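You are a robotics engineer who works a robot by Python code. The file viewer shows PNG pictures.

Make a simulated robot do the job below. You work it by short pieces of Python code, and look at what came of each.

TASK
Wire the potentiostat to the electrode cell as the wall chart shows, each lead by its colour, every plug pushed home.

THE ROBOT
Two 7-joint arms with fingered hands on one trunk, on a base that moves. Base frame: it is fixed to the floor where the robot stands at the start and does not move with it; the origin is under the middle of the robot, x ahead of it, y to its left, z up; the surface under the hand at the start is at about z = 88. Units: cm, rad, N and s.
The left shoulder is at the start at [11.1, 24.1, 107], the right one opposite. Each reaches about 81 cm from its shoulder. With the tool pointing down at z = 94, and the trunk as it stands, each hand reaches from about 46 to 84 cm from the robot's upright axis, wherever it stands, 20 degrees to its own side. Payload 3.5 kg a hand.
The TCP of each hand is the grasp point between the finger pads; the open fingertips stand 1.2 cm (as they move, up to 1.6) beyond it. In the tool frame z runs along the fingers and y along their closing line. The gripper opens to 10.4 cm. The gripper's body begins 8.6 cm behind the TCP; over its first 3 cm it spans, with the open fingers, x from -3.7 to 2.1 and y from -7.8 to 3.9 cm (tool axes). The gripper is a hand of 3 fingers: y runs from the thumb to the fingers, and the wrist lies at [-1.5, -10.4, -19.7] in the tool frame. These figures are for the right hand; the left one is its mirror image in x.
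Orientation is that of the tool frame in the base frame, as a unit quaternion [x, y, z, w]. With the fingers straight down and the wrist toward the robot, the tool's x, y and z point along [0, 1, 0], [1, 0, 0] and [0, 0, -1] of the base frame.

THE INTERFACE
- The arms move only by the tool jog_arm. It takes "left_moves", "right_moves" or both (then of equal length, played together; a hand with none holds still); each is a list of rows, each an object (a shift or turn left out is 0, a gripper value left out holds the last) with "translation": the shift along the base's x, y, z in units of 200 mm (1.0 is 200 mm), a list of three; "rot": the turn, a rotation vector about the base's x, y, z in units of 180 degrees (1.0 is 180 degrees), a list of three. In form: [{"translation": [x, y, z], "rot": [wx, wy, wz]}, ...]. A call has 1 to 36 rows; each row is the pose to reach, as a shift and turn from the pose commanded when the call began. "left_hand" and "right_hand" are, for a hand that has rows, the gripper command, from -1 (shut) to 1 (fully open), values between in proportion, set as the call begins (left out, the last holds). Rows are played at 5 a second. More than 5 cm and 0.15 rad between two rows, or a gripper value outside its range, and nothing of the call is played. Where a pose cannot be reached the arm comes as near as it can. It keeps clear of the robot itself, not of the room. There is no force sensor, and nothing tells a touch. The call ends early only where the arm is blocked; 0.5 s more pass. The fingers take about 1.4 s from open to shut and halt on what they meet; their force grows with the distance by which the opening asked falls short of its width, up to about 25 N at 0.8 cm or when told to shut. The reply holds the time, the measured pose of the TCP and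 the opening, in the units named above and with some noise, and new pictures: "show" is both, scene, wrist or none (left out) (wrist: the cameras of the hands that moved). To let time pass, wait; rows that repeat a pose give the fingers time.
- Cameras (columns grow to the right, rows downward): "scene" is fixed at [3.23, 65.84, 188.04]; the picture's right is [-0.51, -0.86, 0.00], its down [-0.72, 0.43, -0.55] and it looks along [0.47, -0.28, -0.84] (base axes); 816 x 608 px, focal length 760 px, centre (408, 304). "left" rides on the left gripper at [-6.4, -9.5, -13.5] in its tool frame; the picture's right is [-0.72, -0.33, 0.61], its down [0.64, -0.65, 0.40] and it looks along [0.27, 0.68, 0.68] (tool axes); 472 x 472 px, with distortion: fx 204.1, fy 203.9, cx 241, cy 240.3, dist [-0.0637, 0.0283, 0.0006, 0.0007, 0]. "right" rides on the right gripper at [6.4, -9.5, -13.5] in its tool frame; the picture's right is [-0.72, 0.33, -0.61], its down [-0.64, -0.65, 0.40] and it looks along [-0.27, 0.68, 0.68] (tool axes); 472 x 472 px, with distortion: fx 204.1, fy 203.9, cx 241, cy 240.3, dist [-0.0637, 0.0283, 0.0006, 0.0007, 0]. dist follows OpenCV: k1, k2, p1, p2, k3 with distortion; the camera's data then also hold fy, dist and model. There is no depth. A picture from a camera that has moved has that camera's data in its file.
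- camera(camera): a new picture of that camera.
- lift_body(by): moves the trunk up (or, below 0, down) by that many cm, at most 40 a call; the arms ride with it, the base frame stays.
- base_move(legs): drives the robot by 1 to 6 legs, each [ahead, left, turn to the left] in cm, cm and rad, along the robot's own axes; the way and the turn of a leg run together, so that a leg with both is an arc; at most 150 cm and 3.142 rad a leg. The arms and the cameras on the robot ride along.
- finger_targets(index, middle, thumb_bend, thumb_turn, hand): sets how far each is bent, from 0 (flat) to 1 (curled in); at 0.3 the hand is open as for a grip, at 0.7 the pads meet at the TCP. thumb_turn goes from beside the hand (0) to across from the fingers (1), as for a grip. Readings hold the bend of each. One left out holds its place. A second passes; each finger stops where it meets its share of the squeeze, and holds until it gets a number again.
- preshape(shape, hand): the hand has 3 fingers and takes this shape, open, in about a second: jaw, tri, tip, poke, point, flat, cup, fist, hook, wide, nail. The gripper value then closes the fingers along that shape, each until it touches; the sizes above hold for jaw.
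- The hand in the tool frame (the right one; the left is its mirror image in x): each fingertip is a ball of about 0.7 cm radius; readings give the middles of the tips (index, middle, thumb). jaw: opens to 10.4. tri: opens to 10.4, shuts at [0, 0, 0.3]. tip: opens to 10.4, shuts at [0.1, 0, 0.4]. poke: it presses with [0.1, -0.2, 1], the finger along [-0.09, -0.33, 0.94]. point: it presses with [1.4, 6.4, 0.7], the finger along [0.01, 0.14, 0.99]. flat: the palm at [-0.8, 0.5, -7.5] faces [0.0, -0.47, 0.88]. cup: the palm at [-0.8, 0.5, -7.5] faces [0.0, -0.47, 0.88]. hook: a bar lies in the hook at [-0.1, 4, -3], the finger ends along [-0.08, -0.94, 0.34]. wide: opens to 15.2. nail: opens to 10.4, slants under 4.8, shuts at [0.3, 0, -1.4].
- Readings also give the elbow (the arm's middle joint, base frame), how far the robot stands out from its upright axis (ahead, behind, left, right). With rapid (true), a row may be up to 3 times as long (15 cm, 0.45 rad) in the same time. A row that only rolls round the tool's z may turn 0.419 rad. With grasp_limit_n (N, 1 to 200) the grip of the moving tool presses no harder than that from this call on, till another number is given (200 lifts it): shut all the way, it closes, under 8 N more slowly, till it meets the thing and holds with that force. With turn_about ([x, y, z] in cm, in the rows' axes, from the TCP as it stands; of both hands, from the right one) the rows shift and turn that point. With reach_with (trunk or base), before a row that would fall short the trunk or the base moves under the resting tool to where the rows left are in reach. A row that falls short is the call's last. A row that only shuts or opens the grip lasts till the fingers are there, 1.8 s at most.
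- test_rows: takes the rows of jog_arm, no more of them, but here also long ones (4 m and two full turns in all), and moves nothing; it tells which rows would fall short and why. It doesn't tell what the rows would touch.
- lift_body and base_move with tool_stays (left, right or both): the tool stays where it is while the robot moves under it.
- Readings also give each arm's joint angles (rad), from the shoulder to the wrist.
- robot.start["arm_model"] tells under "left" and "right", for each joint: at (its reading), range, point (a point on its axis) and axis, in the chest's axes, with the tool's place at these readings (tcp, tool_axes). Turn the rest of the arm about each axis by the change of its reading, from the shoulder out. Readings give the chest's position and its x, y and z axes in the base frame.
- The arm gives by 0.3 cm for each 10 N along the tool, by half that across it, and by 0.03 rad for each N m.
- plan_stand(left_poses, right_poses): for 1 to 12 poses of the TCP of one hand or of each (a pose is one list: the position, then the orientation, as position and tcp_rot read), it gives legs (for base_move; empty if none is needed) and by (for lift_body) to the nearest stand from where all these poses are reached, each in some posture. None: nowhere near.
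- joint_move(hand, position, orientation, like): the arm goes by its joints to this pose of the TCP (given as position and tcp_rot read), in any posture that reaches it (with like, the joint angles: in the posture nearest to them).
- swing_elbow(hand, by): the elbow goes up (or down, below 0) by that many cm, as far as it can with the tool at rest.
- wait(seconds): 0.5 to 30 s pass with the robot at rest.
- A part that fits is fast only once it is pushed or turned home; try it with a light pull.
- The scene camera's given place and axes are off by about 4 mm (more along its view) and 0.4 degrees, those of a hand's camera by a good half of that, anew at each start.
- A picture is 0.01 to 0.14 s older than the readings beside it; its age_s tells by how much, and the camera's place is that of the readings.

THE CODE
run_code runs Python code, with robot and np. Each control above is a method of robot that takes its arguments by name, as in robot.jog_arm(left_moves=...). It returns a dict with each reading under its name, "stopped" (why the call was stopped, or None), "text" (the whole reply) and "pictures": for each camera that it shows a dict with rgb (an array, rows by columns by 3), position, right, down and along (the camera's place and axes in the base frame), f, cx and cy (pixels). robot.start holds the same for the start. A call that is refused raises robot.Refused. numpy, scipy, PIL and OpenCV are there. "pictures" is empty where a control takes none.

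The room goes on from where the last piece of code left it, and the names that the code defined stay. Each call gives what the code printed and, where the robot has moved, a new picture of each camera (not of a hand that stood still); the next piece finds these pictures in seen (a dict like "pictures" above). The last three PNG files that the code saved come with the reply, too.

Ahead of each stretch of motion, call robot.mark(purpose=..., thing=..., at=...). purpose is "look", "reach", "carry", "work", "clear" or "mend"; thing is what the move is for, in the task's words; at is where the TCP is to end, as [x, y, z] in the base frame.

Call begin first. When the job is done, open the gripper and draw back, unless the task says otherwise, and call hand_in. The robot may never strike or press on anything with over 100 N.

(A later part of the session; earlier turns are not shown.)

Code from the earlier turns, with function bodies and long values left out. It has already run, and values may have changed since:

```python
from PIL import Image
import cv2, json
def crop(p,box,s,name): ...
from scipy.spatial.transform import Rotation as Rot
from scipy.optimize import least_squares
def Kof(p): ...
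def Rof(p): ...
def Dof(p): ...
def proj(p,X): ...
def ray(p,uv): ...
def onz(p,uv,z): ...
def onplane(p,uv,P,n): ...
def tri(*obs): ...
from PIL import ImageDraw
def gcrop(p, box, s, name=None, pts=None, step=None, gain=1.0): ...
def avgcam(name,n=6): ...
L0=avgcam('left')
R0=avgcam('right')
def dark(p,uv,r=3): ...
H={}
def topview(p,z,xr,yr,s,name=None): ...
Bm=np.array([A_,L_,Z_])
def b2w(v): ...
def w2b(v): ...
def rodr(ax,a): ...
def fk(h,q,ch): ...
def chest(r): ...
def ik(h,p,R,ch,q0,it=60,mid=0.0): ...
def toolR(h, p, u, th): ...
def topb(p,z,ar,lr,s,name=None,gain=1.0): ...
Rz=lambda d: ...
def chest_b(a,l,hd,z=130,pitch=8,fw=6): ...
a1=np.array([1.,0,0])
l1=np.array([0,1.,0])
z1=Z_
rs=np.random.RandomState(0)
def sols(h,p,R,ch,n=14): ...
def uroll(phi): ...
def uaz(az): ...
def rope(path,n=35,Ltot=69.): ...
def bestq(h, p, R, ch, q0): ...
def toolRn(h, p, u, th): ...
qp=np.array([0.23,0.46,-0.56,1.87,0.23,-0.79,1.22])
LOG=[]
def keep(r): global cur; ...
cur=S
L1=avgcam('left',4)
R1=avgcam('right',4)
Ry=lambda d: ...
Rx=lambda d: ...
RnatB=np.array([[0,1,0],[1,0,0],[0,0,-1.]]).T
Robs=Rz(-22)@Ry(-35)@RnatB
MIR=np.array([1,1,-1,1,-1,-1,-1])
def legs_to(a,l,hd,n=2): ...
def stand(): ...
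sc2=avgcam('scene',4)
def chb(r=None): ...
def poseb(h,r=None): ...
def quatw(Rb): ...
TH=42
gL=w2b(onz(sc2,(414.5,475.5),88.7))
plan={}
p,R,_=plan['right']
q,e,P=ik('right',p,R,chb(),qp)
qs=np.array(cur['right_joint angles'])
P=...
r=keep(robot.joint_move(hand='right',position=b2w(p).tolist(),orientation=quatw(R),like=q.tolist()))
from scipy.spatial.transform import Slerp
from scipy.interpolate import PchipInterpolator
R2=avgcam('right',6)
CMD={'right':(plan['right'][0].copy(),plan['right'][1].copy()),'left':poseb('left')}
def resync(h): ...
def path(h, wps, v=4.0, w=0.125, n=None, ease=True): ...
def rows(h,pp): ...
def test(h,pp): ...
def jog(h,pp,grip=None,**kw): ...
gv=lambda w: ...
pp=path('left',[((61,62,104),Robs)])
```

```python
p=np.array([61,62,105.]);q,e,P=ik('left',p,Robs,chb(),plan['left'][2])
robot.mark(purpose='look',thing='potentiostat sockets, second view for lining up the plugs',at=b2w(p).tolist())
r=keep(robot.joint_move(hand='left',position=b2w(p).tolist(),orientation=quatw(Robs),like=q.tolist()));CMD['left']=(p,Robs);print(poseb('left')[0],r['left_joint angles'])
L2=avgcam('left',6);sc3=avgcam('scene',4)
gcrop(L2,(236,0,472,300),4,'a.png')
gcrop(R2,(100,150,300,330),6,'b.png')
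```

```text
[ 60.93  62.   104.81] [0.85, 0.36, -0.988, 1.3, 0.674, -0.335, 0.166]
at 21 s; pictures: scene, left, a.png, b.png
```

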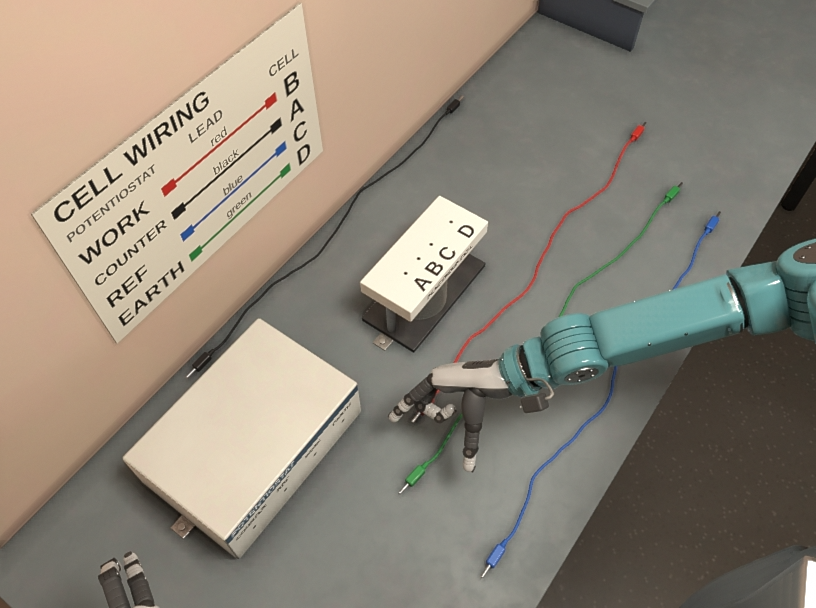

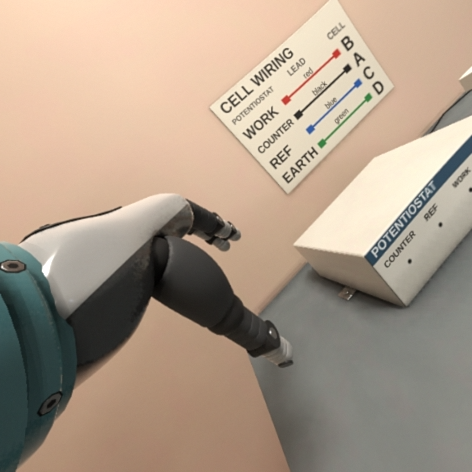

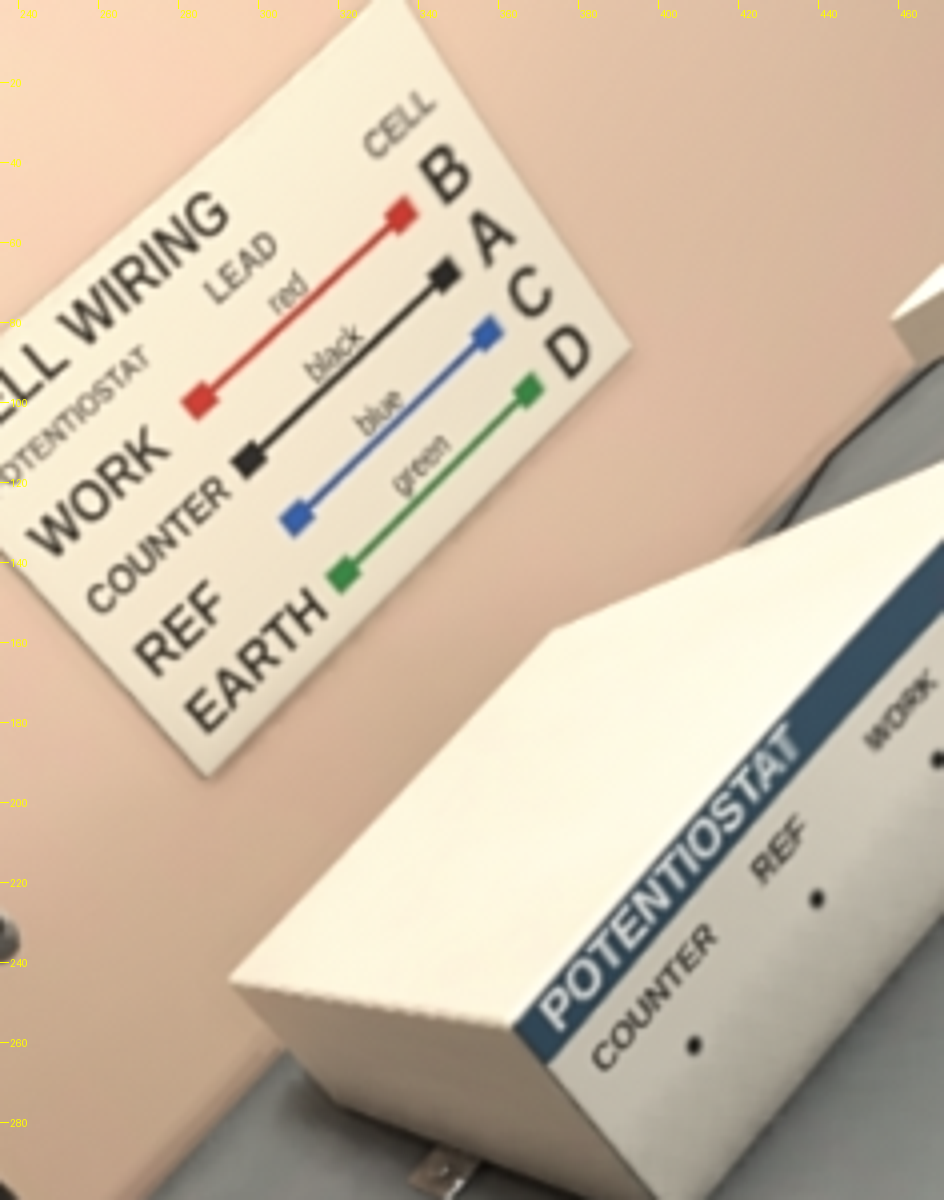

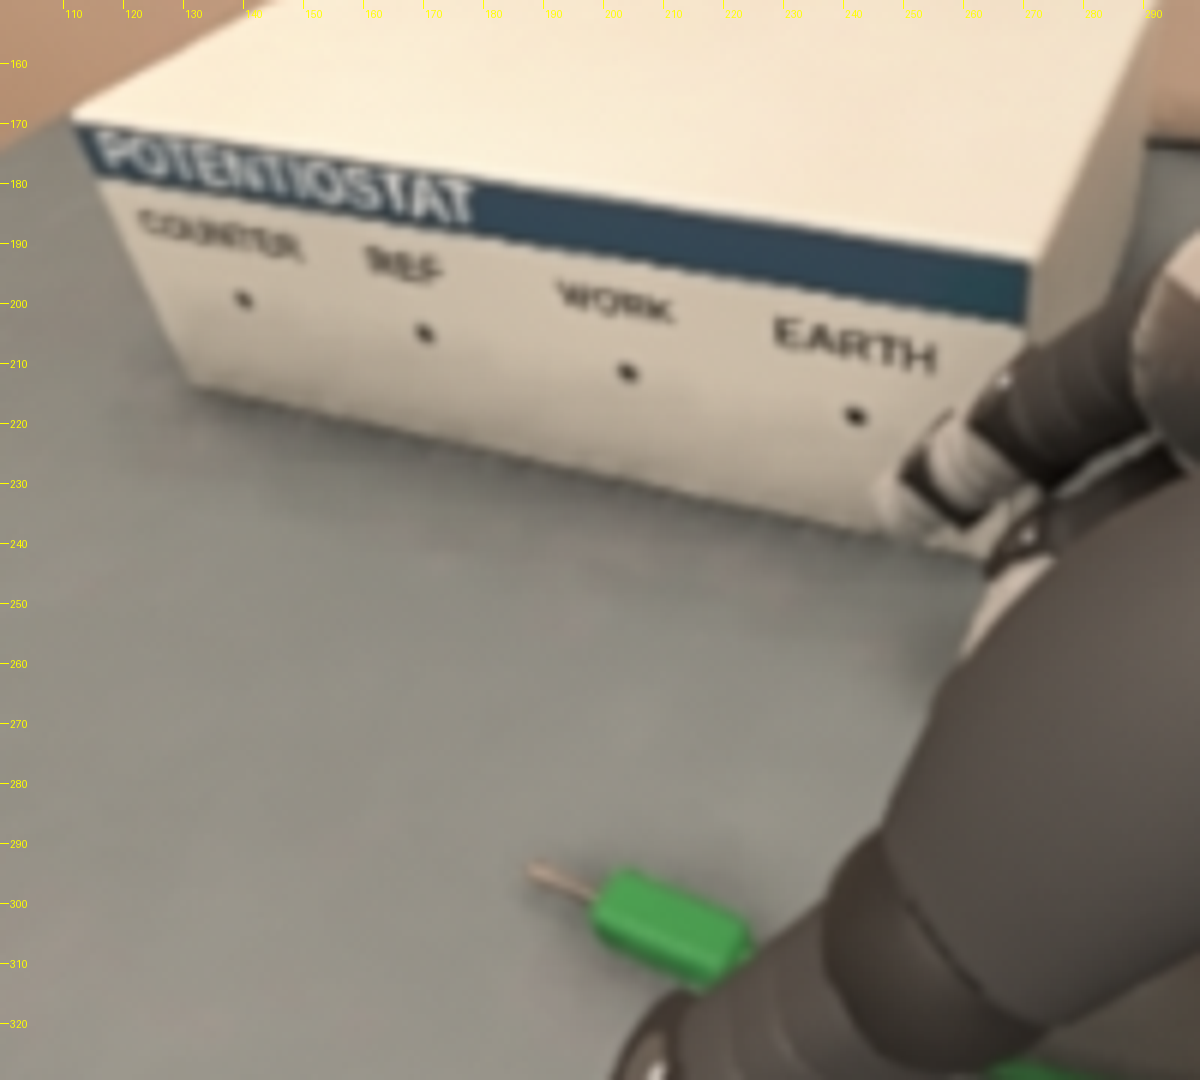

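```python
def blob(p,uv,r=4):
    # sub-pixel centre of a small dark spot: elliptical Gaussian on a sloping ground
    g=(p['f32'] if 'f32' in p else p['rgb'].astype(float)).mean(2);iu,iv=int(round(uv[0])),int(round(uv[1]))
    yy,xx=np.mgrid[iv-r:iv+r+1,iu-r:iu+r+1];ok=(xx<g.shape[1])&(yy<g.shape[0])&(xx>=0)&(yy>=0);yy=yy[ok];xx=xx[ok];w=g[yy,xx]
    def f(x):
        dx=xx-x[0];dy=yy-x[1];return x[2]+x[3]*dx+x[4]*dy-x[5]*np.exp(-.5*((x[6]*dx+x[7]*dy)**2+(x[8]*dy)**2))-w
    k=np.argmin(w+3*((xx-uv[0])**2+(yy-uv[1])**2))
    s=least_squares(f,[xx[k],yy[k],np.median(w),0,0,np.median(w)-w[k],.9,0,.9]);return s.x[:2]
PICS={'sc':('scene',sc2),'L0':('left',L0),'R0':('right',R0),'L1':('left',L1),'R1':('right',R1),'R2':('right',R2),'L2':('left',L2)}
OBS=[]
def add(pic,name,uv,sd=0.15,r=None): 
    uv=blob(PICS[pic][1],uv,r) if r else np.array(uv,float); OBS.append((pic,name,uv,sd)); return uv
for n in 'ABCD':
    add('sc',n,H[n][0],r=3);add('L0',n,H[n][1],r=3);add('R0',n,H[n][2],r=3)
for n,uv in [('COUNTER',(254,526.4)),('REF',(285,489.3)),('WORK',(314.6,453.7)),('EARTH',(342.5,420.2))]: print(add('sc',n,uv,0.25,r=3))
add('L0','COUNTER',H['COUNTER'][1],r=3);add('L0','EARTH',H['EARTH'][1],r=3)
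for n,uv in [('COUNTER',(140,199.5)),('REF',(170.3,205)),('WORK',(204,211.5)),('EARTH',(242,218.7))]: print(add('R2',n,uv,r=4))
for n,uv in [('COUNTER',(409,260.8)),('REF',(439.5,224.2))]: print(add('L2',n,uv,r=4))
def corner(p,uv,r=5):
    g=(p['f32']).mean(2).astype(np.float32);return cv2.cornerSubPix(g,np.array([[uv]],np.float32),(r,r),(-1,-1),(3,40,1e-3))[0,0].astype(float)
tiles=[]
for pic,n,uv in [('sc','cBR',(323,151)),('sc','cBL',(117,343)),('sc','cTL',(31,214)),('L0','cBR',(238,139)),('L0','cTR',(148,32)),('L0','cTL',(25,221)),('R0','cBR',(166,112)),('L2','cBR',(393.5,86)),('L2','cBL',(287,194)),('L2','cTL',(209,106)),('R2','cBL',(229,96)),('R1','cBR',(136,177)),('R1','cTR',(164,119)),('L1','cTR',(242,139)),('L1','cBR',(281,197))]:
    c=corner(PICS[pic][1],uv,4);tiles.append(np.array(gcrop(PICS[pic][1],(uv[0]-10,uv[1]-10,uv[0]+10,uv[1]+10),12,pts=[c],step=5).resize((240,240))));print(pic,n,uv,c)
Image.fromarray(np.vstack([np.hstack(tiles[i:i+5]) for i in (0,5,10)])).save('a.png')
gcrop(R1,(40,190,150,270),10,'b.png');gcrop(L1,(295,180,395,280),10,'c.png')
```

```text
[254.07 526.39]
[285.04 489.26]
[314.55 453.78]
[342.56 420.16]
[140.18 199.53]
[170.35 205.17]
[204.17 211.66]
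[242.14 218.94]
[409.07 260.93]
[439.78 224.32]
sc cBR (323, 151) [322.64 150.23]
sc cBL (117, 343) [116.8  342.84]
sc cTL (31, 214) [ 31.62 214.27]
L0 cBR (238, 139) [238. 139.]
L0 cTR (148, 32) [148.72  31.31]
L0 cTL (25, 221) [ 25.54 220.36]
R0 cBR (166, 112) [165.27 112.26]
L2 cBR (393.5, 86) [393.48  86.16]
L2 cBL (287, 194) [287.29 194.14]
L2 cTL (209, 106) [208.41 107.1 ]
R2 cBL (229, 96) [229.73  95.93]
R1 cBR (136, 177) [136.3  176.37]
R1 cTR (164, 119) [162.86 117.68]
L1 cTR (242, 139) [240.62 139.59]
L1 cBR (281, 197) [281. 197.]
at 21 s; pictures: a.png, b.png, c.png
```

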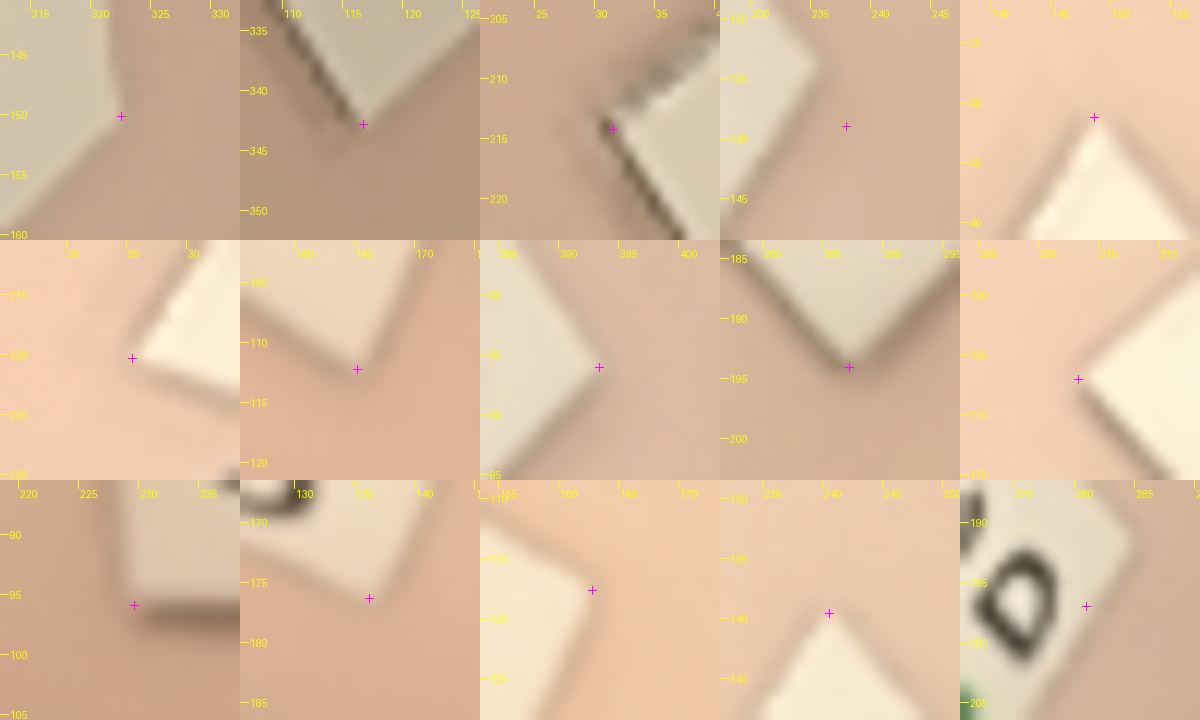

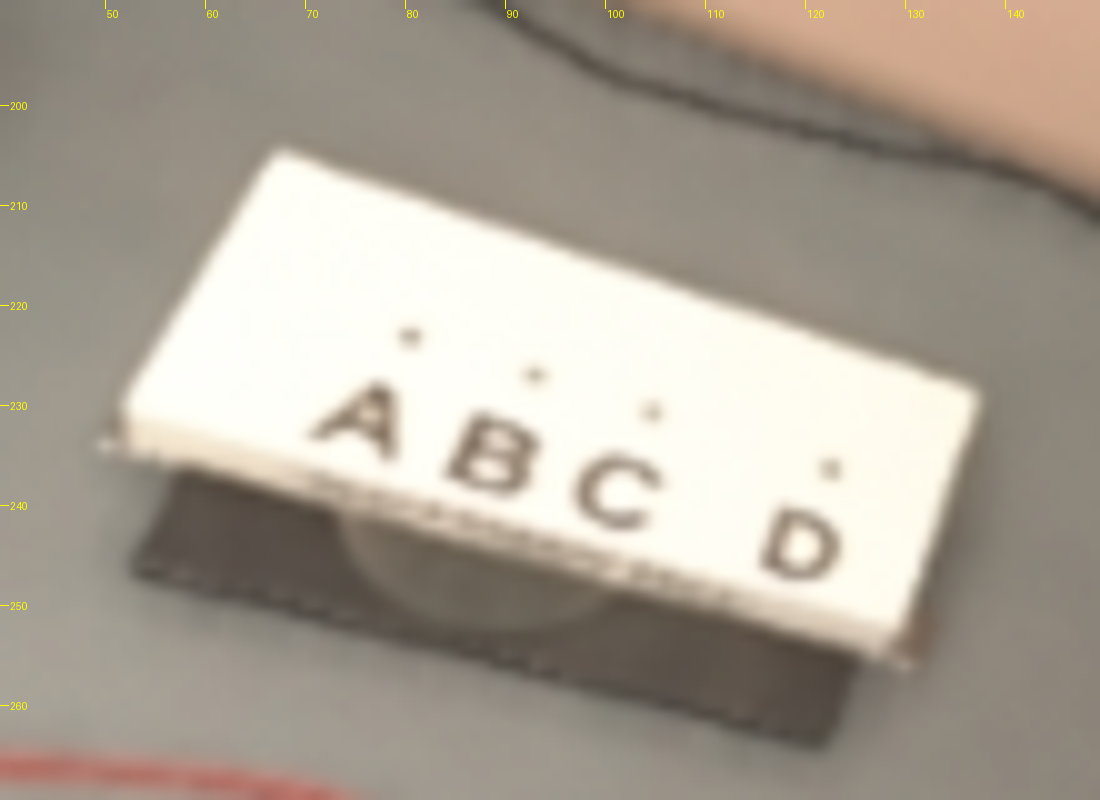

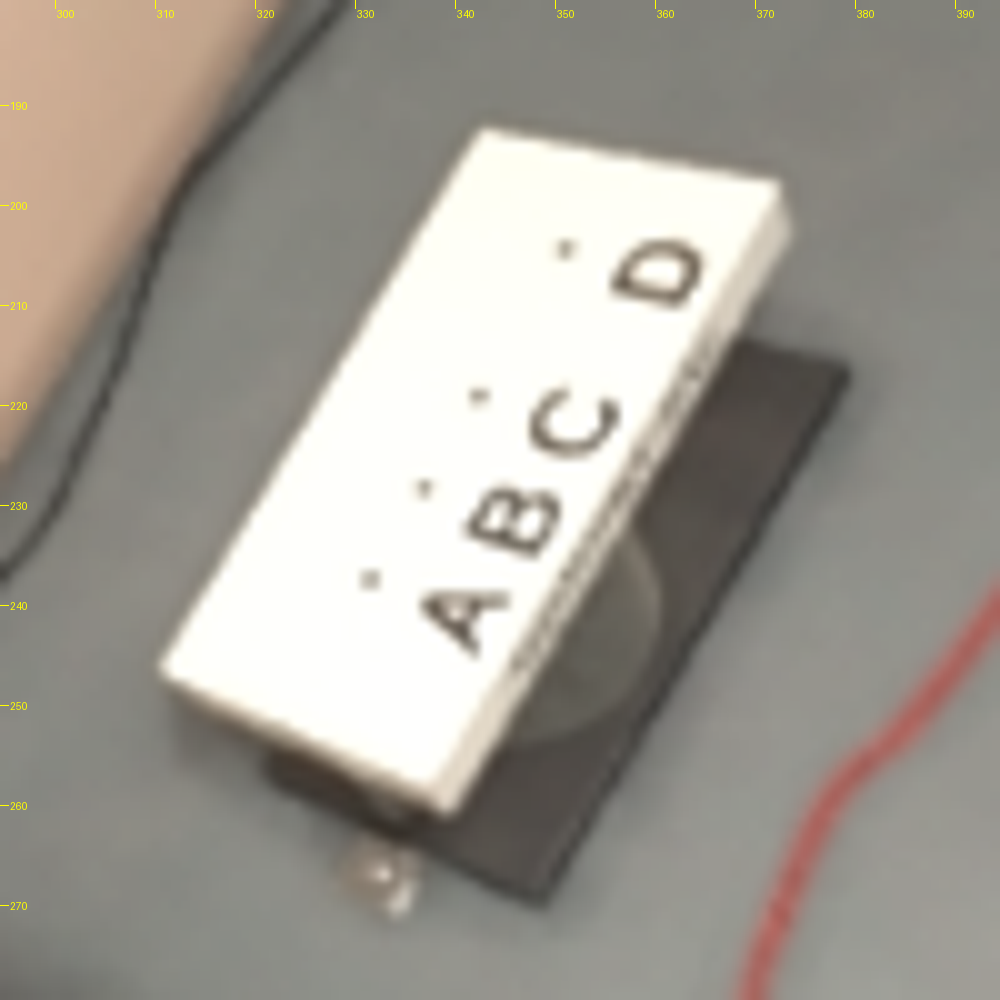

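```python
for pic,n,uv in [('sc','cBR',(323,151)),('sc','cBL',(117,343)),('sc','cTL',(31,214)),('L0','cBR',(235.5,134)),('L0','cTR',(148,32)),('L0','cTL',(25,221)),('R0','cBR',(166,112)),('L2','cBR',(393.5,86)),('L2','cBL',(287,194)),('L2','cTL',(209,106)),('R2','cBL',(229,96)),('R1','cBR',(136,177)),('R1','cTR',(164,119)),('L1','cTR',(242,139)),('L1','cBR',(285,191.5))]:
    add(pic,n,corner(PICS[pic][1],uv,4),0.45)
for n,a,b in [('A',(80.5,223),(331.5,237.3)),('B',(93,227),(337,228.2)),('C',(104.7,230.6),(342.3,219)),('D',(122.5,236.3),(351,204.3))]:
    add('R1',n,a,0.2,r=2);add('L1',n,b,0.2,r=2)
add('sc','gtip',(399.0,492.6),0.5);add('L0','gtip',(313.2,341.7),0.5);add('R2','gtip',(187.8,294.2),0.5)
CAL={c:np.zeros(6) for c in ('scene','left','right')};PT={};PERR={}
def corr(p,x):
    R=Rof(p);U,_,V=np.linalg.svd(R);R=U@V;q=dict(p);q['position']=np.array(p['position'])+x[:3]@R
    R2_=Rot.from_rotvec(x[3:]).as_matrix()@R;q['right'],q['down'],q['along']=R2_;return q
def cal(p,cam): return corr(p,CAL[cam])
def calp(k): return corr(PICS[k][1],CAL[PICS[k][0]]+PERR.get(k,np.zeros(6)))
def ba(verbose=True,psd=0.04,rsd=0.0012):
    names=[n for n in sorted({o[1] for o in OBS}) if len({o[0] for o in OBS if o[1]==n})>1];obs=[o for o in OBS if o[1] in names]
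    pics=[k for k in PICS if PICS[k][0]!='scene' and any(o[0]==k for o in obs)];cams=['scene','left','right']
    for n in names:
        if n not in PT: PT[n]=w2b(tri(*[(PICS[o[0]][1],o[2]) for o in obs if o[1]==n])[0])
    x0=np.r_[np.concatenate([CAL[c] for c in cams]),np.concatenate([PERR.get(k,np.zeros(6)) for k in pics]),np.concatenate([PT[n] for n in names])]
    by={k:[o for o in obs if o[0]==k] for k in PICS}
    def un(x):
        return dict(zip(cams,x[:18].reshape(3,6))),dict(zip(pics,x[18:18+6*len(pics)].reshape(-1,6))),dict(zip(names,x[18+6*len(pics):].reshape(-1,3)))
    def f(x,rep=False):
        C,E,X=un(x);r=[]
        for k,os in by.items():
            if not os: continue
            q=corr(PICS[k][1],C[PICS[k][0]]+E.get(k,0));d=proj(q,b2w([X[o[1]] for o in os]))-np.array([o[2] for o in os])
            if rep: print(k,' '.join('%s(%.1f,%.1f)'%(o[1],*e) for o,e in zip(os,d) if np.linalg.norm(e)>2*o[3]),'rms %.2f'%np.sqrt((d**2).mean()),'pose err',E.get(k,np.zeros(6))[:3],np.degrees(E.get(k,np.zeros(6))[3:]))
            r.append((d/np.array([o[3] for o in os])[:,None]).ravel())
        r.append(C['scene']/np.array([.4,.4,.7,.007,.007,.007]))
        for c in ('left','right'): r.append(C[c]/np.array([.22,.22,.35,.004,.004,.004]))
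        for k in pics: r.append(E[k]/np.array([psd]*3+[rsd]*3))
        Pp=np.array([X[n] for n in ('COUNTER','REF','WORK','EARTH')]);Pc=np.array([X[n] for n in 'ABCD'])
        r+= [np.diff(Pp[:,2])/.01,np.diff(Pc[:,2])/.01,np.diff(Pp,2,axis=0).ravel()/.01,np.diff(Pc[:3],2,axis=0).ravel()/.01]
        r.append(np.array([X['cBR'][2]-X['cBL'][2],X['cTR'][2]-X['cTL'][2],*(X['cTR']-X['cBR'])[:2],*(X['cTL']-X['cBL'])[:2]])/.03)
        return np.concatenate(r)
    s=least_squares(f,x0,loss='soft_l1',f_scale=2,x_scale='jac');C,E,X=un(s.x);CAL.update(C);PERR.update(E);PT.update(X)
    cov=np.linalg.inv(s.jac.T@s.jac);sd=un(np.sqrt(np.diag(cov)))
    if verbose:
        f(s.x,True)
        for c in cams: print(c,C[c][:3],np.degrees(C[c][3:]),'sd',sd[0][c][:3])
        for n in names: print(n,X[n],sd[2][n])
ba()
```

```text
sc  rms 0.09 pose err [0. 0. 0.] [0. 0. 0.]
L0  rms 0.12 pose err [ 0.02  0.03 -0.05] [ 0.01 -0.04 -0.01]
R0  rms 0.06 pose err [-0.01 -0.01 -0.  ] [-0.01  0.02  0.  ]
L1  rms 0.15 pose err [-0.01 -0.01  0.01] [-0.02  0.03  0.02]
R1  rms 0.22 pose err [ 0.01 -0.01  0.  ] [-0.01 -0.04 -0.03]
R2  rms 0.18 pose err [0.   0.02 0.  ] [0.02 0.01 0.04]
L2  rms 0.19 pose err [-0.01 -0.01  0.03] [ 0.02  0.03 -0.02]
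scene [-0.11 -0.04  0.11] [ 0.39  0.49 -0.19] sd [0.27 0.25 0.17]
left [0.1  0.09 0.25] [ 0.15  0.22 -0.16] sd [0.14 0.13 0.12]
right [-0.    0.37  0.48] [-0.01 -0.1   0.16] sd [0.13 0.16 0.15]
A [67.32  8.69 98.99] [0.18 0.14 0.16]
B [67.32  5.5  98.99] [0.18 0.14 0.16]
C [67.31  2.3  98.98] [0.18 0.15 0.16]
COUNTER [62.85 47.68 91.99] [0.15 0.13 0.13]
D [67.29 -2.89 98.98] [0.19 0.15 0.16]
EARTH [62.81 29.71 91.99] [0.15 0.13 0.13]
REF [62.83 41.69 91.99] [0.15 0.13 0.13]
WORK [62.82 35.7  91.99] [0.15 0.13 0.13]
cBL [ 89.56  41.56 103.  ] [0.16 0.15 0.16]
cBR [ 89.45  -0.29 103.01] [0.18 0.17 0.16]
cTL [ 89.56  41.56 128.9 ] [0.16 0.15 0.13]
cTR [ 89.45  -0.29 128.9 ] [0.18 0.17 0.13]
gtip [51.18 32.57 88.74] [0.17 0.13 0.18]
at 21 s; pictures: none, as the robot has not moved
```

```python
from scipy.spatial import ConvexHull
from scipy.special import erf
DIM=dict(L=3.0,W=1.3,H=1.3,pin=2.0,r=0.15)
def chroma(p,col):
    a=p['f32'] if 'f32' in p else p['rgb'].astype(float);R_,G_,B_=a[...,0],a[...,1],a[...,2]
    return {'green':G_-(R_+B_)/2,'red':R_-(G_+B_)/2,'blue':B_-(R_+G_)/2,'black':-(R_+G_+B_)/3}[col]
_d=np.array([[x,y,z] for x in (-1,0,1) for y in (-1,0,1) for z in (-1,0,1) if (x,y,z)!=(0,0,0)],float);_d/=np.linalg.norm(_d,axis=1)[:,None]
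def bodypts(D=None):
    D=D or DIM;h=np.array([D['L'],D['W'],D['H']])/2-D['r']
    return np.array([s*h+d*D['r'] for s in np.array([[x,y,z] for x in (-1,1) for y in (-1,1) for z in (-1,1)]) for d in _d if (d*s>=0).all()])
def sdist(uv,px):
    e=ConvexHull(uv).equations;return (px@e[:,:2].T+e[:,2]).max(1)
def plugR(yaw,pitch=0,roll=0): return Rot.from_euler('ZYX',[yaw,pitch,roll],degrees=True).as_matrix()
def drawplug(p,c,R,s=12,half=26,gain=1.0,extra=None,ctr=None):
    u=proj(p,b2w(c if ctr is None else ctr));box=[int(u[0])-half,int(u[1])-half,int(u[0])+half,int(u[1])+half];im=gcrop(p,box,s,step=5 if s>=10 else 10,gain=gain);d=ImageDraw.Draw(im)
    T=lambda uv:[((a-box[0]+.5)*s,(b-box[1]+.5)*s) for a,b in uv]
    def hull(X,col):
        uv=proj(p,b2w(c+X@R.T));uv=uv[ConvexHull(uv).vertices];d.line(T(np.vstack([uv,uv[:1]])),fill=col)
    hull(bodypts(),(255,255,0));t=np.linspace(0,2*np.pi,16)
    hull(np.array([[x,.2*np.cos(a),.2*np.sin(a)] for x in (DIM['L']/2,DIM['L']/2+DIM['pin']) for a in t]),(0,255,255))
    if extra is not None:
        for x,y in T(np.atleast_2d(proj(p,b2w(extra)))): d.line([x-5,y,x+5,y],fill=(255,0,255));d.line([x,y-5,x,y+5],fill=(255,0,255))
    return im
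def strip(ims,name):
    W=sum(i.width for i in ims);Hh=max(i.height for i in ims);o=Image.new('RGB',(W,Hh));x=0
    for i in ims:o.paste(i,(x,0));x+=i.width
    o.save(name)
def fitlying(views,col,c0,yaw0,dims=False,z=None,masks=None):
    # silhouette fit of a plug lying flat; the rear (cord side) is left out unless dims
    def un(x):
        D=dict(DIM)
        if dims: D.update(L=x[4],W=x[5],H=x[6])
        return np.array([x[0],x[1],x[3] if z is None else z]),plugR(x[2]),D
    x=np.r_[c0[:2],yaw0,c0[2]]
    if dims:x=np.r_[x,DIM['L'],DIM['W'],DIM['H']]
    for it in range(3):
        c,R,D=un(x);dat=[]
        for i,p in enumerate(views):
            uv=proj(p,b2w(c+bodypts(D)@R.T));lo=uv.min(0).astype(int)-5;hi=uv.max(0).astype(int)+6;Hh,Ww=p['rgb'].shape[:2]
            yy,xx=np.mgrid[max(0,lo[1]):min(Hh,hi[1]),max(0,lo[0]):min(Ww,hi[0])];px=np.stack([xx.ravel(),yy.ravel()],1);sd=sdist(uv,px)
            t=np.linspace(0,2*np.pi,8);rel=proj(p,b2w(c+np.array([[xx_,.5*np.cos(a),.5*np.sin(a)] for xx_ in (-D['L']/2,-D['L']/2-2.5) for a in t])@R.T))
            ok=(np.abs(sd)<3.2)&(sdist(rel,px)>0.8)
            if masks and masks[i] is not None: ok&=masks[i](px)
            a=p['f32'] if 'f32' in p else p['rgb'].astype(float);g=chroma(p,col)
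            g=g[px[:,1],px[:,0]];bg=np.median(g[ok&(sd>1.8)]);inn=(sd<-1.3)&(sd>-3.2)
            # local inside level, so that a shaded side counts as body
            dd=((px[ok][:,None]-px[inn][None])**2).sum(2);wt=np.exp(-(dd-dd.min(1)[:,None])/4);fg=(wt*g[inn]).sum(1)/wt.sum(1)
            dat.append((p,px[ok],np.clip((g[ok]-bg)/np.maximum(fg-bg,8),-.1,1.1)))
        def f(x):
            c,R,D=un(x);X=b2w(c+bodypts(D)@R.T)
            return np.concatenate([0.5-0.5*erf(sdist(proj(p,X),px)/1.3)-m for p,px,m in dat]+[[(x[3]-c0[2])*.05]])
        s=least_squares(f,x,diff_step=None,loss='soft_l1',f_scale=.15,x_scale=[.1,.1,2,.1]+[.1]*(len(x)-4));x=s.x
    return un(x)+(x[2],np.sqrt(np.mean(s.fun**2)))
V=[calp('sc'),calp('L0'),calp('R2')]
c,R,D,yaw,e=fitlying(V,'green',np.array([50.9,29.2,88.68]),85,dims=True);print(c,yaw,D,e,'tip',(PT['gtip']-c)@R)
DIM.update(L=D['L'],W=D['W'],H=D['H'])
strip([drawplug(p,c,R,s=9,half=26) for p in V],'a.png')
```

```text
[50.85 29.4  88.85] 84.07775248658892 {'L': np.float64(2.6803530169116105), 'W': np.float64(1.2000235715088738), 'H': np.float64(1.0093416232009824), 'pin': 2.0, 'r': 0.15} 0.06287234890732311 tip [ 3.18  0.   -0.11]
at 21 s; pictures: a.png
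```

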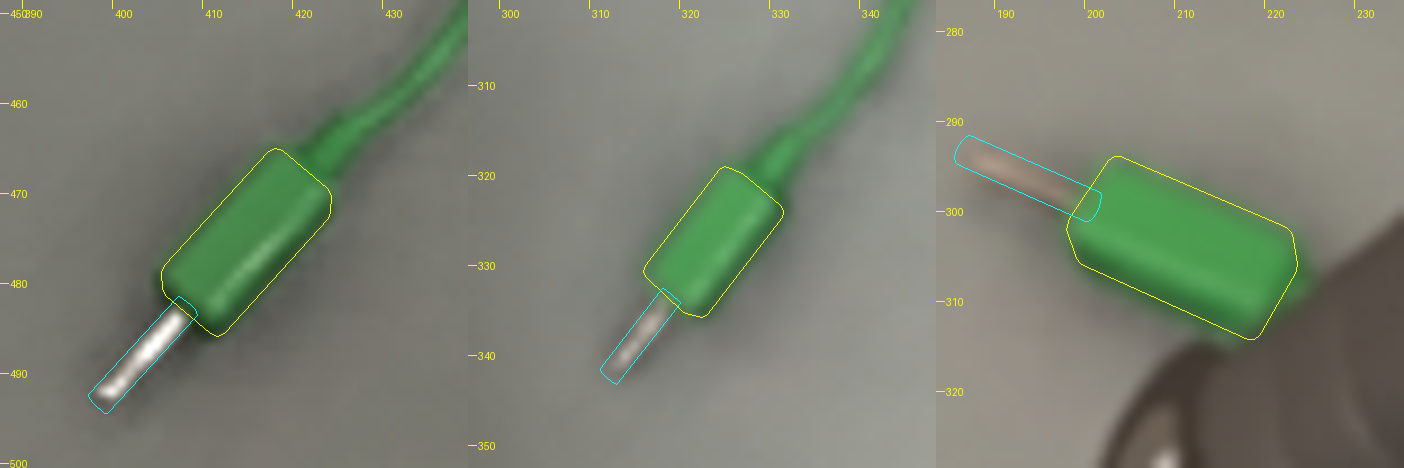

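```python
DIM.update(L=2.7,W=1.2,H=1.2,pin=1.87,r=0.2)
def mount(p,h,r):
    P,R=poseb(h,r);return (w2b(p['position'])-P)@R,(Rof(p)@Bm.T)@R
MNT={'left':mount(cal(L2,'left'),'left',cur),'right':mount(cal(R2,'right'),'right',LOG[-2])};print(MNT)
def vcam(h,P,R):
    q={k:v for k,v in (L2 if h=='left' else R2).items() if k not in('rgb','f32')};q['position']=b2w(P+R@MNT[h][0]);q['right'],q['down'],q['along']=b2w(MNT[h][1]@R.T);return q
SK=np.array([PT[n] for n in ('COUNTER','REF','WORK','EARTH')])
for yaw,pit,rol,cam in [(-45,-35,0,(44,64,107)),(-40,-45,-20,(44,64,106)),(-40,-50,-30,(44,63,104)),(-45,-45,-20,(44,63,104))]:
    R=Rz(yaw)@Rx(rol)@Ry(pit)@RnatB;P=np.array(cam)-R@MNT['left'][0];v=vcam('left',P,R)
    print(yaw,pit,rol,'tcp',P,'tips',P+R@[0,5.9,.4],P+R@[0,-5.9,.2],'wrist',P+R@[1.5,-10.4,-19.7],'\n',proj(v,b2w(np.vstack([SK,SK[[0,3]]-[4,0,0]]))).round().tolist(),bestq('left',P,R,chb(),cur['left_joint angles']))
cG,RG,_,yawG,e=fitlying(V,'green',np.array([50.9,29.3,88.68]),85,z=88.68);print(cG,yawG,e)
Rg=toolR('right',RG[:,0],z1,TH);Pg=cG-0.2*RG[:,0]+[0,0,0.1]-Rg@[0,0,0.6]
Ri=toolR('right',a1,uroll(20),TH);Pi=PT['EARTH']-a1*(1.87+1.55+1)-Ri@[0,0,.6]
pp=path('right',[(Pg,Rg),(Pg+[0,0,4],Rg),(Pi+[-3,0,3],Ri),(Pi+[3,0,0],Ri)]);test('right',pp)
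```

```text
{'left': (array([ -6.52,  -9.28, -13.39]), array([[-0.72, -0.32,  0.62],
       [ 0.64, -0.65,  0.4 ],
       [ 0.27,  0.69,  0.67]])), 'right': (array([  6.07,  -9.35, -13.22]), array([[-0.72,  0.33, -0.61],
       [-0.64, -0.65,  0.4 ],
       [-0.27,  0.68,  0.68]]))}
-45 -35 0 tcp [ 59.42  57.81 101.36] tips [ 63.    54.23 104.42] [56.08 61.14 97.81] wrist [ 46.47  72.88 111.53] 
 [[327.0, 272.0], [342.0, 241.0], [354.0, 216.0], [364.0, 196.0], [355.0, 268.0], [388.0, 185.0]] (np.float64(0.7148262392669282), array([ 1.17,  0.31, -1.62,  0.94, -0.11,  0.37,  1.3 ]), array([ 21.84,  80.24, 122.73]))
-40 -45 -20 tcp [ 59.58  57.63 101.04] tips [ 63.85  55.79 104.7 ] [55.55 59.09 96.99] wrist [ 45.63  74.12 106.71] 
 [[328.0, 307.0], [356.0, 284.0], [379.0, 265.0], [398.0, 250.0], [358.0, 315.0], [428.0, 248.0]] (np.float64(0.6556716678597291), array([ 1.08,  0.25, -1.59,  0.75,  0.32,  0.56,  1.2 ]), array([ 21.37,  78.27, 120.12]))
-40 -50 -30 tcp [59.58 56.33 99.45] tips [ 64.09  55.33 103.14] [55.3  56.89 95.42] wrist [ 45.24  73.12 102.76] 
 [[312.0, 316.0], [346.0, 300.0], [374.0, 286.0], [397.0, 275.0], [340.0, 328.0], [429.0, 278.0]] (np.float64(0.4327883537063781), array([ 0.91,  0.08, -1.12,  0.47, -0.16,  0.73,  1.43]), array([ 20.95,  73.12, 116.75]))
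-45 -45 -20 tcp [58.97 55.3  99.04] tips [ 63.06  53.09 102.7 ] [55.08 57.11 94.99] wrist [ 46.51  72.94 104.71] 
 [[301.0, 302.0], [328.0, 280.0], [350.0, 261.0], [368.0, 246.0], [328.0, 307.0], [394.0, 244.0]] (np.float64(0.4421382691957219), array([ 0.98,  0.09, -1.27,  0.48, -0.19,  0.75,  1.39]), array([ 21.91,  73.47, 118.13]))
[50.9  29.42 88.68] 84.24452065088153 0.07122481168407974
19 rows: every row is in reach
right fingertips at the last pose, as now bent (base frame): [[46.2, 46.7, 90.3], [40.7, 49.5, 95.3], [41.7, 56.9, 94.3]]
at 23 s; pictures: scene
```

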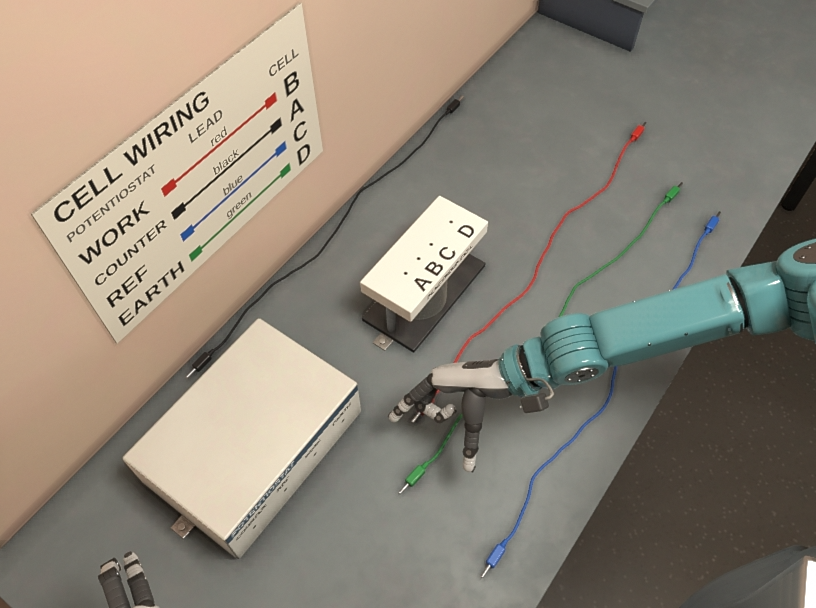

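```python
def jog2(pl,pr,gl=None,gr=None,**kw):
    a=dict(left_moves=rows('left',pl),right_moves=rows('right',pr))
    if gl is not None:a['left_hand']=float(gl)
    if gr is not None:a['right_hand']=float(gr)
    r=keep(robot.jog_arm(**a,**kw));CMD['left']=pl[-1];CMD['right']=pr[-1]
    for h in ('left','right'):
        p,R=poseb(h);print(h,'at',p,'err',p-CMD[h][0],np.degrees(Rot.from_matrix(R@CMD[h][1].T).as_rotvec()),'grip',r[h+'_grip_width'],'q',r[h+'_joint angles'])
    return r
Rob2=Rz(-35)@Ry(-38)@RnatB;Pob2=np.array([44,63,106.5])-Rob2@MNT['left'][0];print(Pob2,proj(vcam('left',Pob2,Rob2),b2w(SK)))
robot.mark(purpose='reach',thing='green lead, plug for the potentiostat',at=b2w(Pg).tolist())
r=jog2(path('left',[(Pob2,Rob2)],n=6),path('right',[(Pg+[0,0,1.6],Rg)],n=6),gr=gv(2.8))
print(r['right_fingertips'],r['right_bend'])
R3=avgcam('right',5);L3=avgcam('left',5);sc4=avgcam('scene',4)
strip([drawplug(cal(R3,'right'),cG,RG,s=7,half=45),drawplug(cal(sc4,'scene'),cG,RG,s=7,half=45)],'a.png')
```

```text
[ 60.49  59.42 101.67] [[358.75 263.92]
 [379.6  231.19]
 [397.25 203.25]
 [412.59 179.11]]
left at [ 60.63  59.38 101.71] err [ 0.14 -0.04  0.04] [-0.06 -0.06  0.08] grip 10.37 q [1.299, 0.332, -1.936, 1.047, 1.161, 0.302, 0.325]
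right at [50.83 28.87 90.72] err [-0.01  0.05 -0.11] [0.15 0.13 0.19] grip 2.88 q [-0.066, 0.801, -0.391, 1.744, 0.571, -0.391, 1.134]
[[0.16, 1.59, 0.28], [-0.68, -0.34, -4.77], [-0.06, -2.15, 0.21]] [0.63, 0.93, 0.58, 1.0]
at 24 s; pictures: scene, right, left, a.png
```

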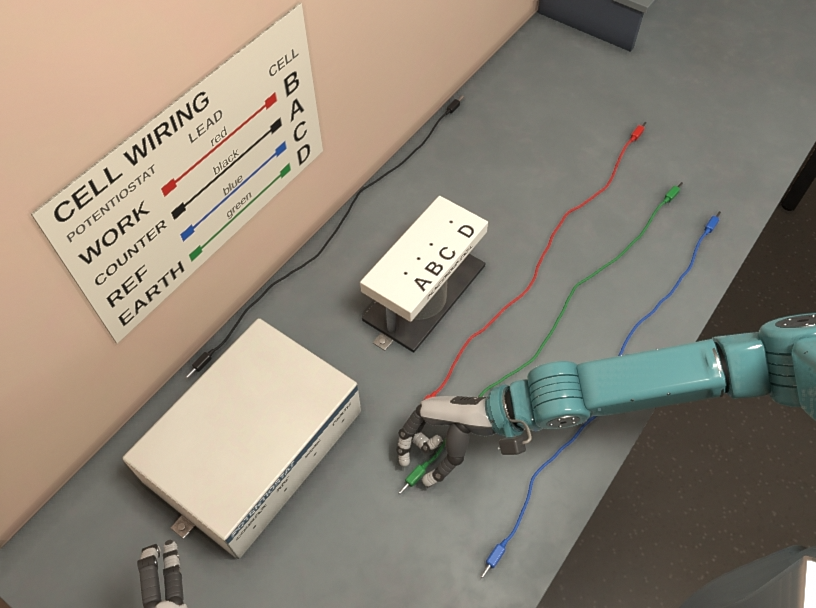

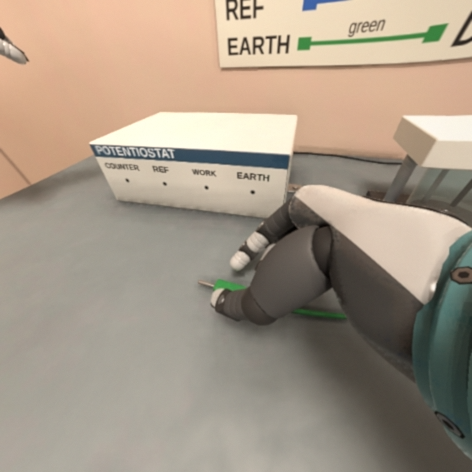

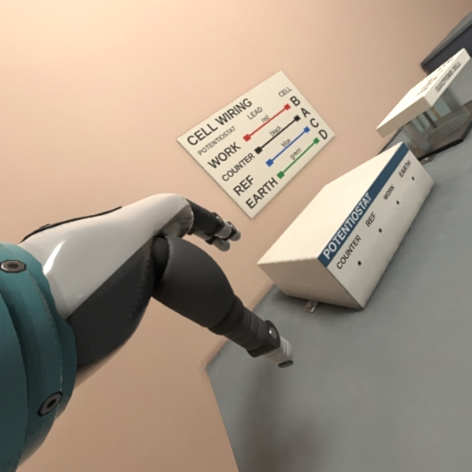

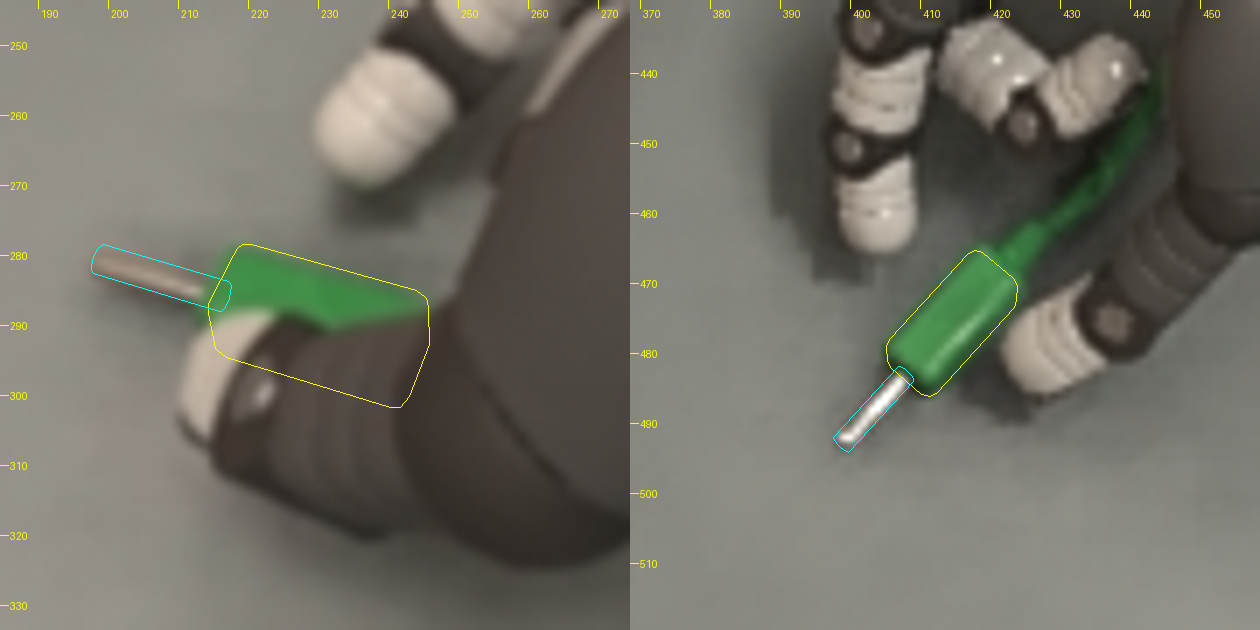

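```python
def addsock(key,cam,p,names=('COUNTER','REF','WORK','EARTH'),r=4,sd=0.15):
    PICS[key]=(cam,p);q=cal(p,cam)
    for n in names:
        u=proj(q,b2w(PT[n]));d=add(key,n,u,sd,r=r)-u;print(key,n,d,end='; ')
    print()
def addcorner(key,names):
    cam,p=PICS[key]
    for n in names:
        u=proj(cal(p,cam),b2w(PT[n]));d=add(key,n,corner(p,u,4),0.45)-u;print(key,n,d,end='; ')
    print()
addsock('R3','right',R3);addsock('L3','left',L3,r=3);addcorner('R3',['cBL']);addcorner('L3',['cBL','cBR','cTL','cTR'])
ba()
def tipsb(h,r=None):
    P,R=poseb(h,r);return P+np.array((r or cur)[h+'_fingertips'])@R.T
def drawtips(p,h,s=9,half=40,r=None):
    T=tipsb(h,r)[[0,2]];u=proj(p,b2w(T.mean(0)));box=[int(u[0])-half,int(u[1])-half,int(u[0])+half,int(u[1])+half];im=gcrop(p,box,s,step=10);d=ImageDraw.Draw(im)
    for t in T:
        uv=proj(p,b2w(t+0.7*sph));uv=uv[ConvexHull(uv).vertices];uv=np.vstack([uv,uv[:1]]);d.line([((a-box[0]+.5)*s,(b-box[1]+.5)*s) for a,b in uv],fill=(0,255,0))
    return im
sph=rs.randn(600,3);sph/=np.linalg.norm(sph,axis=1)[:,None]
V=[calp('sc'),calp('L0'),calp('R2')]
cG,RG,_,yawG,e=fitlying(V,'green',cG,85,z=88.65);print(cG,yawG,e)
strip([drawtips(calp('R3'),'right',s=8),drawtips(cal(sc4,'scene'),'right',s=10,half=32)],'a.png')
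strip([drawplug(calp('R3'),cG,RG,s=7,half=45),drawplug(calp('R2'),cG,RG,s=7,half=45)],'b.png')
```

```text
R3 COUNTER [-0.24  0.37]; R3 REF [-0.38  0.47]; R3 WORK [-0.55  0.47]; R3 EARTH [-0.77  0.53]; 
L3 COUNTER [-0.46  0.77]; L3 REF [-0.53  0.97]; L3 WORK [-0.59  1.06]; L3 EARTH [-0.6   1.14]; 
R3 cBL [-0.23  0.87]; 
L3 cBL [0.02 0.42]; L3 cBR [-0.38  0.49]; L3 cTL [0.06 0.43]; L3 cTR [-0.2  0.5]; 
sc  rms 0.10 pose err [0. 0. 0.] [0. 0. 0.]
L0  rms 0.12 pose err [ 0.02  0.02 -0.04] [ 0.01 -0.03 -0.01]
R0  rms 0.08 pose err [-0.01 -0.    0.  ] [0.   0.02 0.  ]
L1  rms 0.14 pose err [-0.01 -0.01  0.01] [-0.02  0.04  0.02]
R1  rms 0.22 pose err [ 0.01 -0.01  0.  ] [-0.01 -0.03 -0.03]
R2  rms 0.17 pose err [-0.02  0.03  0.02] [0.04 0.02 0.04]
L2  rms 0.21 pose err [-0.01  0.01  0.05] [ 0.05  0.05 -0.05]
R3  rms 0.08 pose err [ 0.02 -0.01 -0.02] [-0.03 -0.02  0.01]
L3  rms 0.08 pose err [ 0.01 -0.02 -0.02] [-0.02 -0.04  0.03]
scene [-0.15 -0.09  0.04] [ 0.36  0.52 -0.19] sd [0.26 0.25 0.16]
left [0.02 0.04 0.29] [ 0.13  0.22 -0.14] sd [0.13 0.12 0.11]
right [0.08 0.28 0.49] [-0.06 -0.11  0.2 ] sd [0.12 0.14 0.13]
A [67.47  8.67 99.01] [0.15 0.12 0.14]
B [67.46  5.47 99.01] [0.16 0.12 0.14]
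C [67.46  2.27 99.01] [0.16 0.13 0.14]
COUNTER [62.99 47.68 92.01] [0.13 0.11 0.11]
D [67.44 -2.93 99.01] [0.16 0.13 0.14]
EARTH [62.95 29.71 92.  ] [0.13 0.11 0.11]
REF [62.97 41.69 92.  ] [0.12 0.11 0.11]
WORK [62.96 35.7  92.  ] [0.13 0.11 0.11]
cBL [ 89.71  41.56 103.04] [0.13 0.13 0.13]
cBR [ 89.6   -0.31 103.06] [0.14 0.15 0.13]
cTL [ 89.7   41.57 128.97] [0.13 0.13 0.11]
cTR [ 89.6   -0.31 128.97] [0.15 0.15 0.11]
gtip [51.31 32.56 88.73] [0.15 0.12 0.17]
[51.04 29.41 88.65] 84.33377605995281 0.07274742680916142
at 24 s; pictures: a.png, b.png
```

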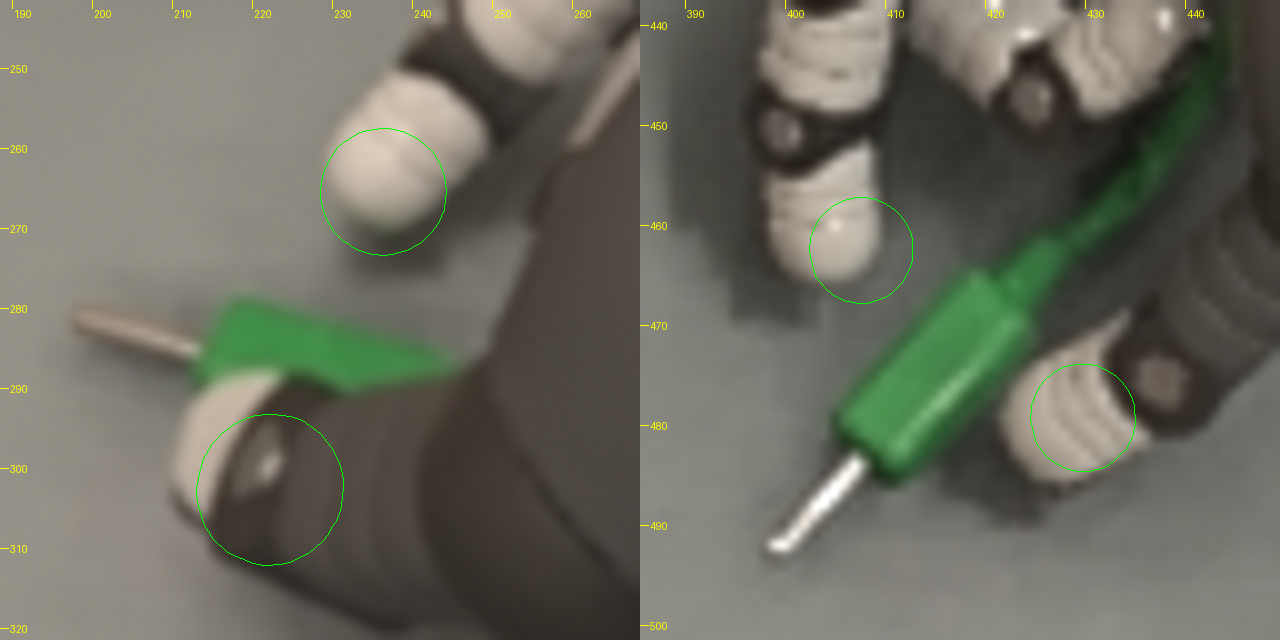

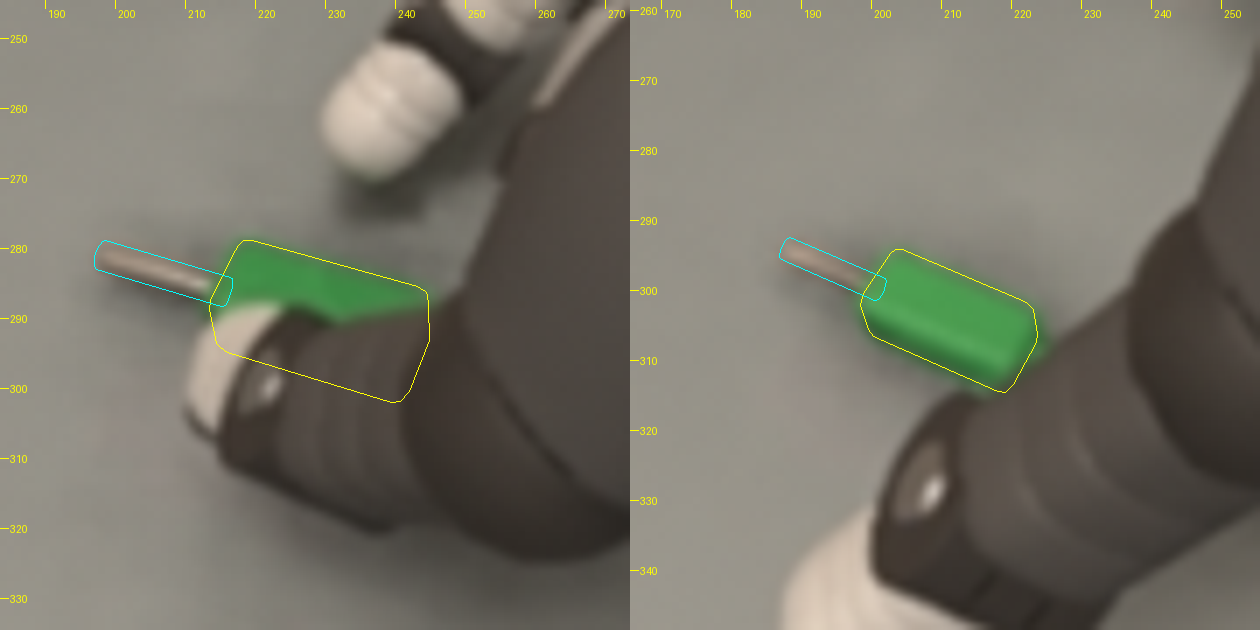

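```python
r=keep(robot.wait(seconds=0.5));print(r['right_fingertips'],r['right_bend'],r['right_grip_width'],poseb('right')[0],poseb('left')[0])
R3b=avgcam('right',3);print(R3b['position']-R3['position'])
strip([drawtips(cal(R3b,'right'),'right',s=8),drawtips(cal(avgcam('scene',3),'scene'),'right',s=10,half=32)],'a.png')
```

```text
[[0.1, 2.12, 0.4], [-0.91, -0.38, -4.69], [-0.04, -2.21, 0.29]] [0.59, 0.93, 0.6, 1.0] 2.79 [50.81 28.88 90.74] [ 60.6   59.35 101.7 ]
[-0.03  0.    0.01]
at 25 s; pictures: scene, a.png
```

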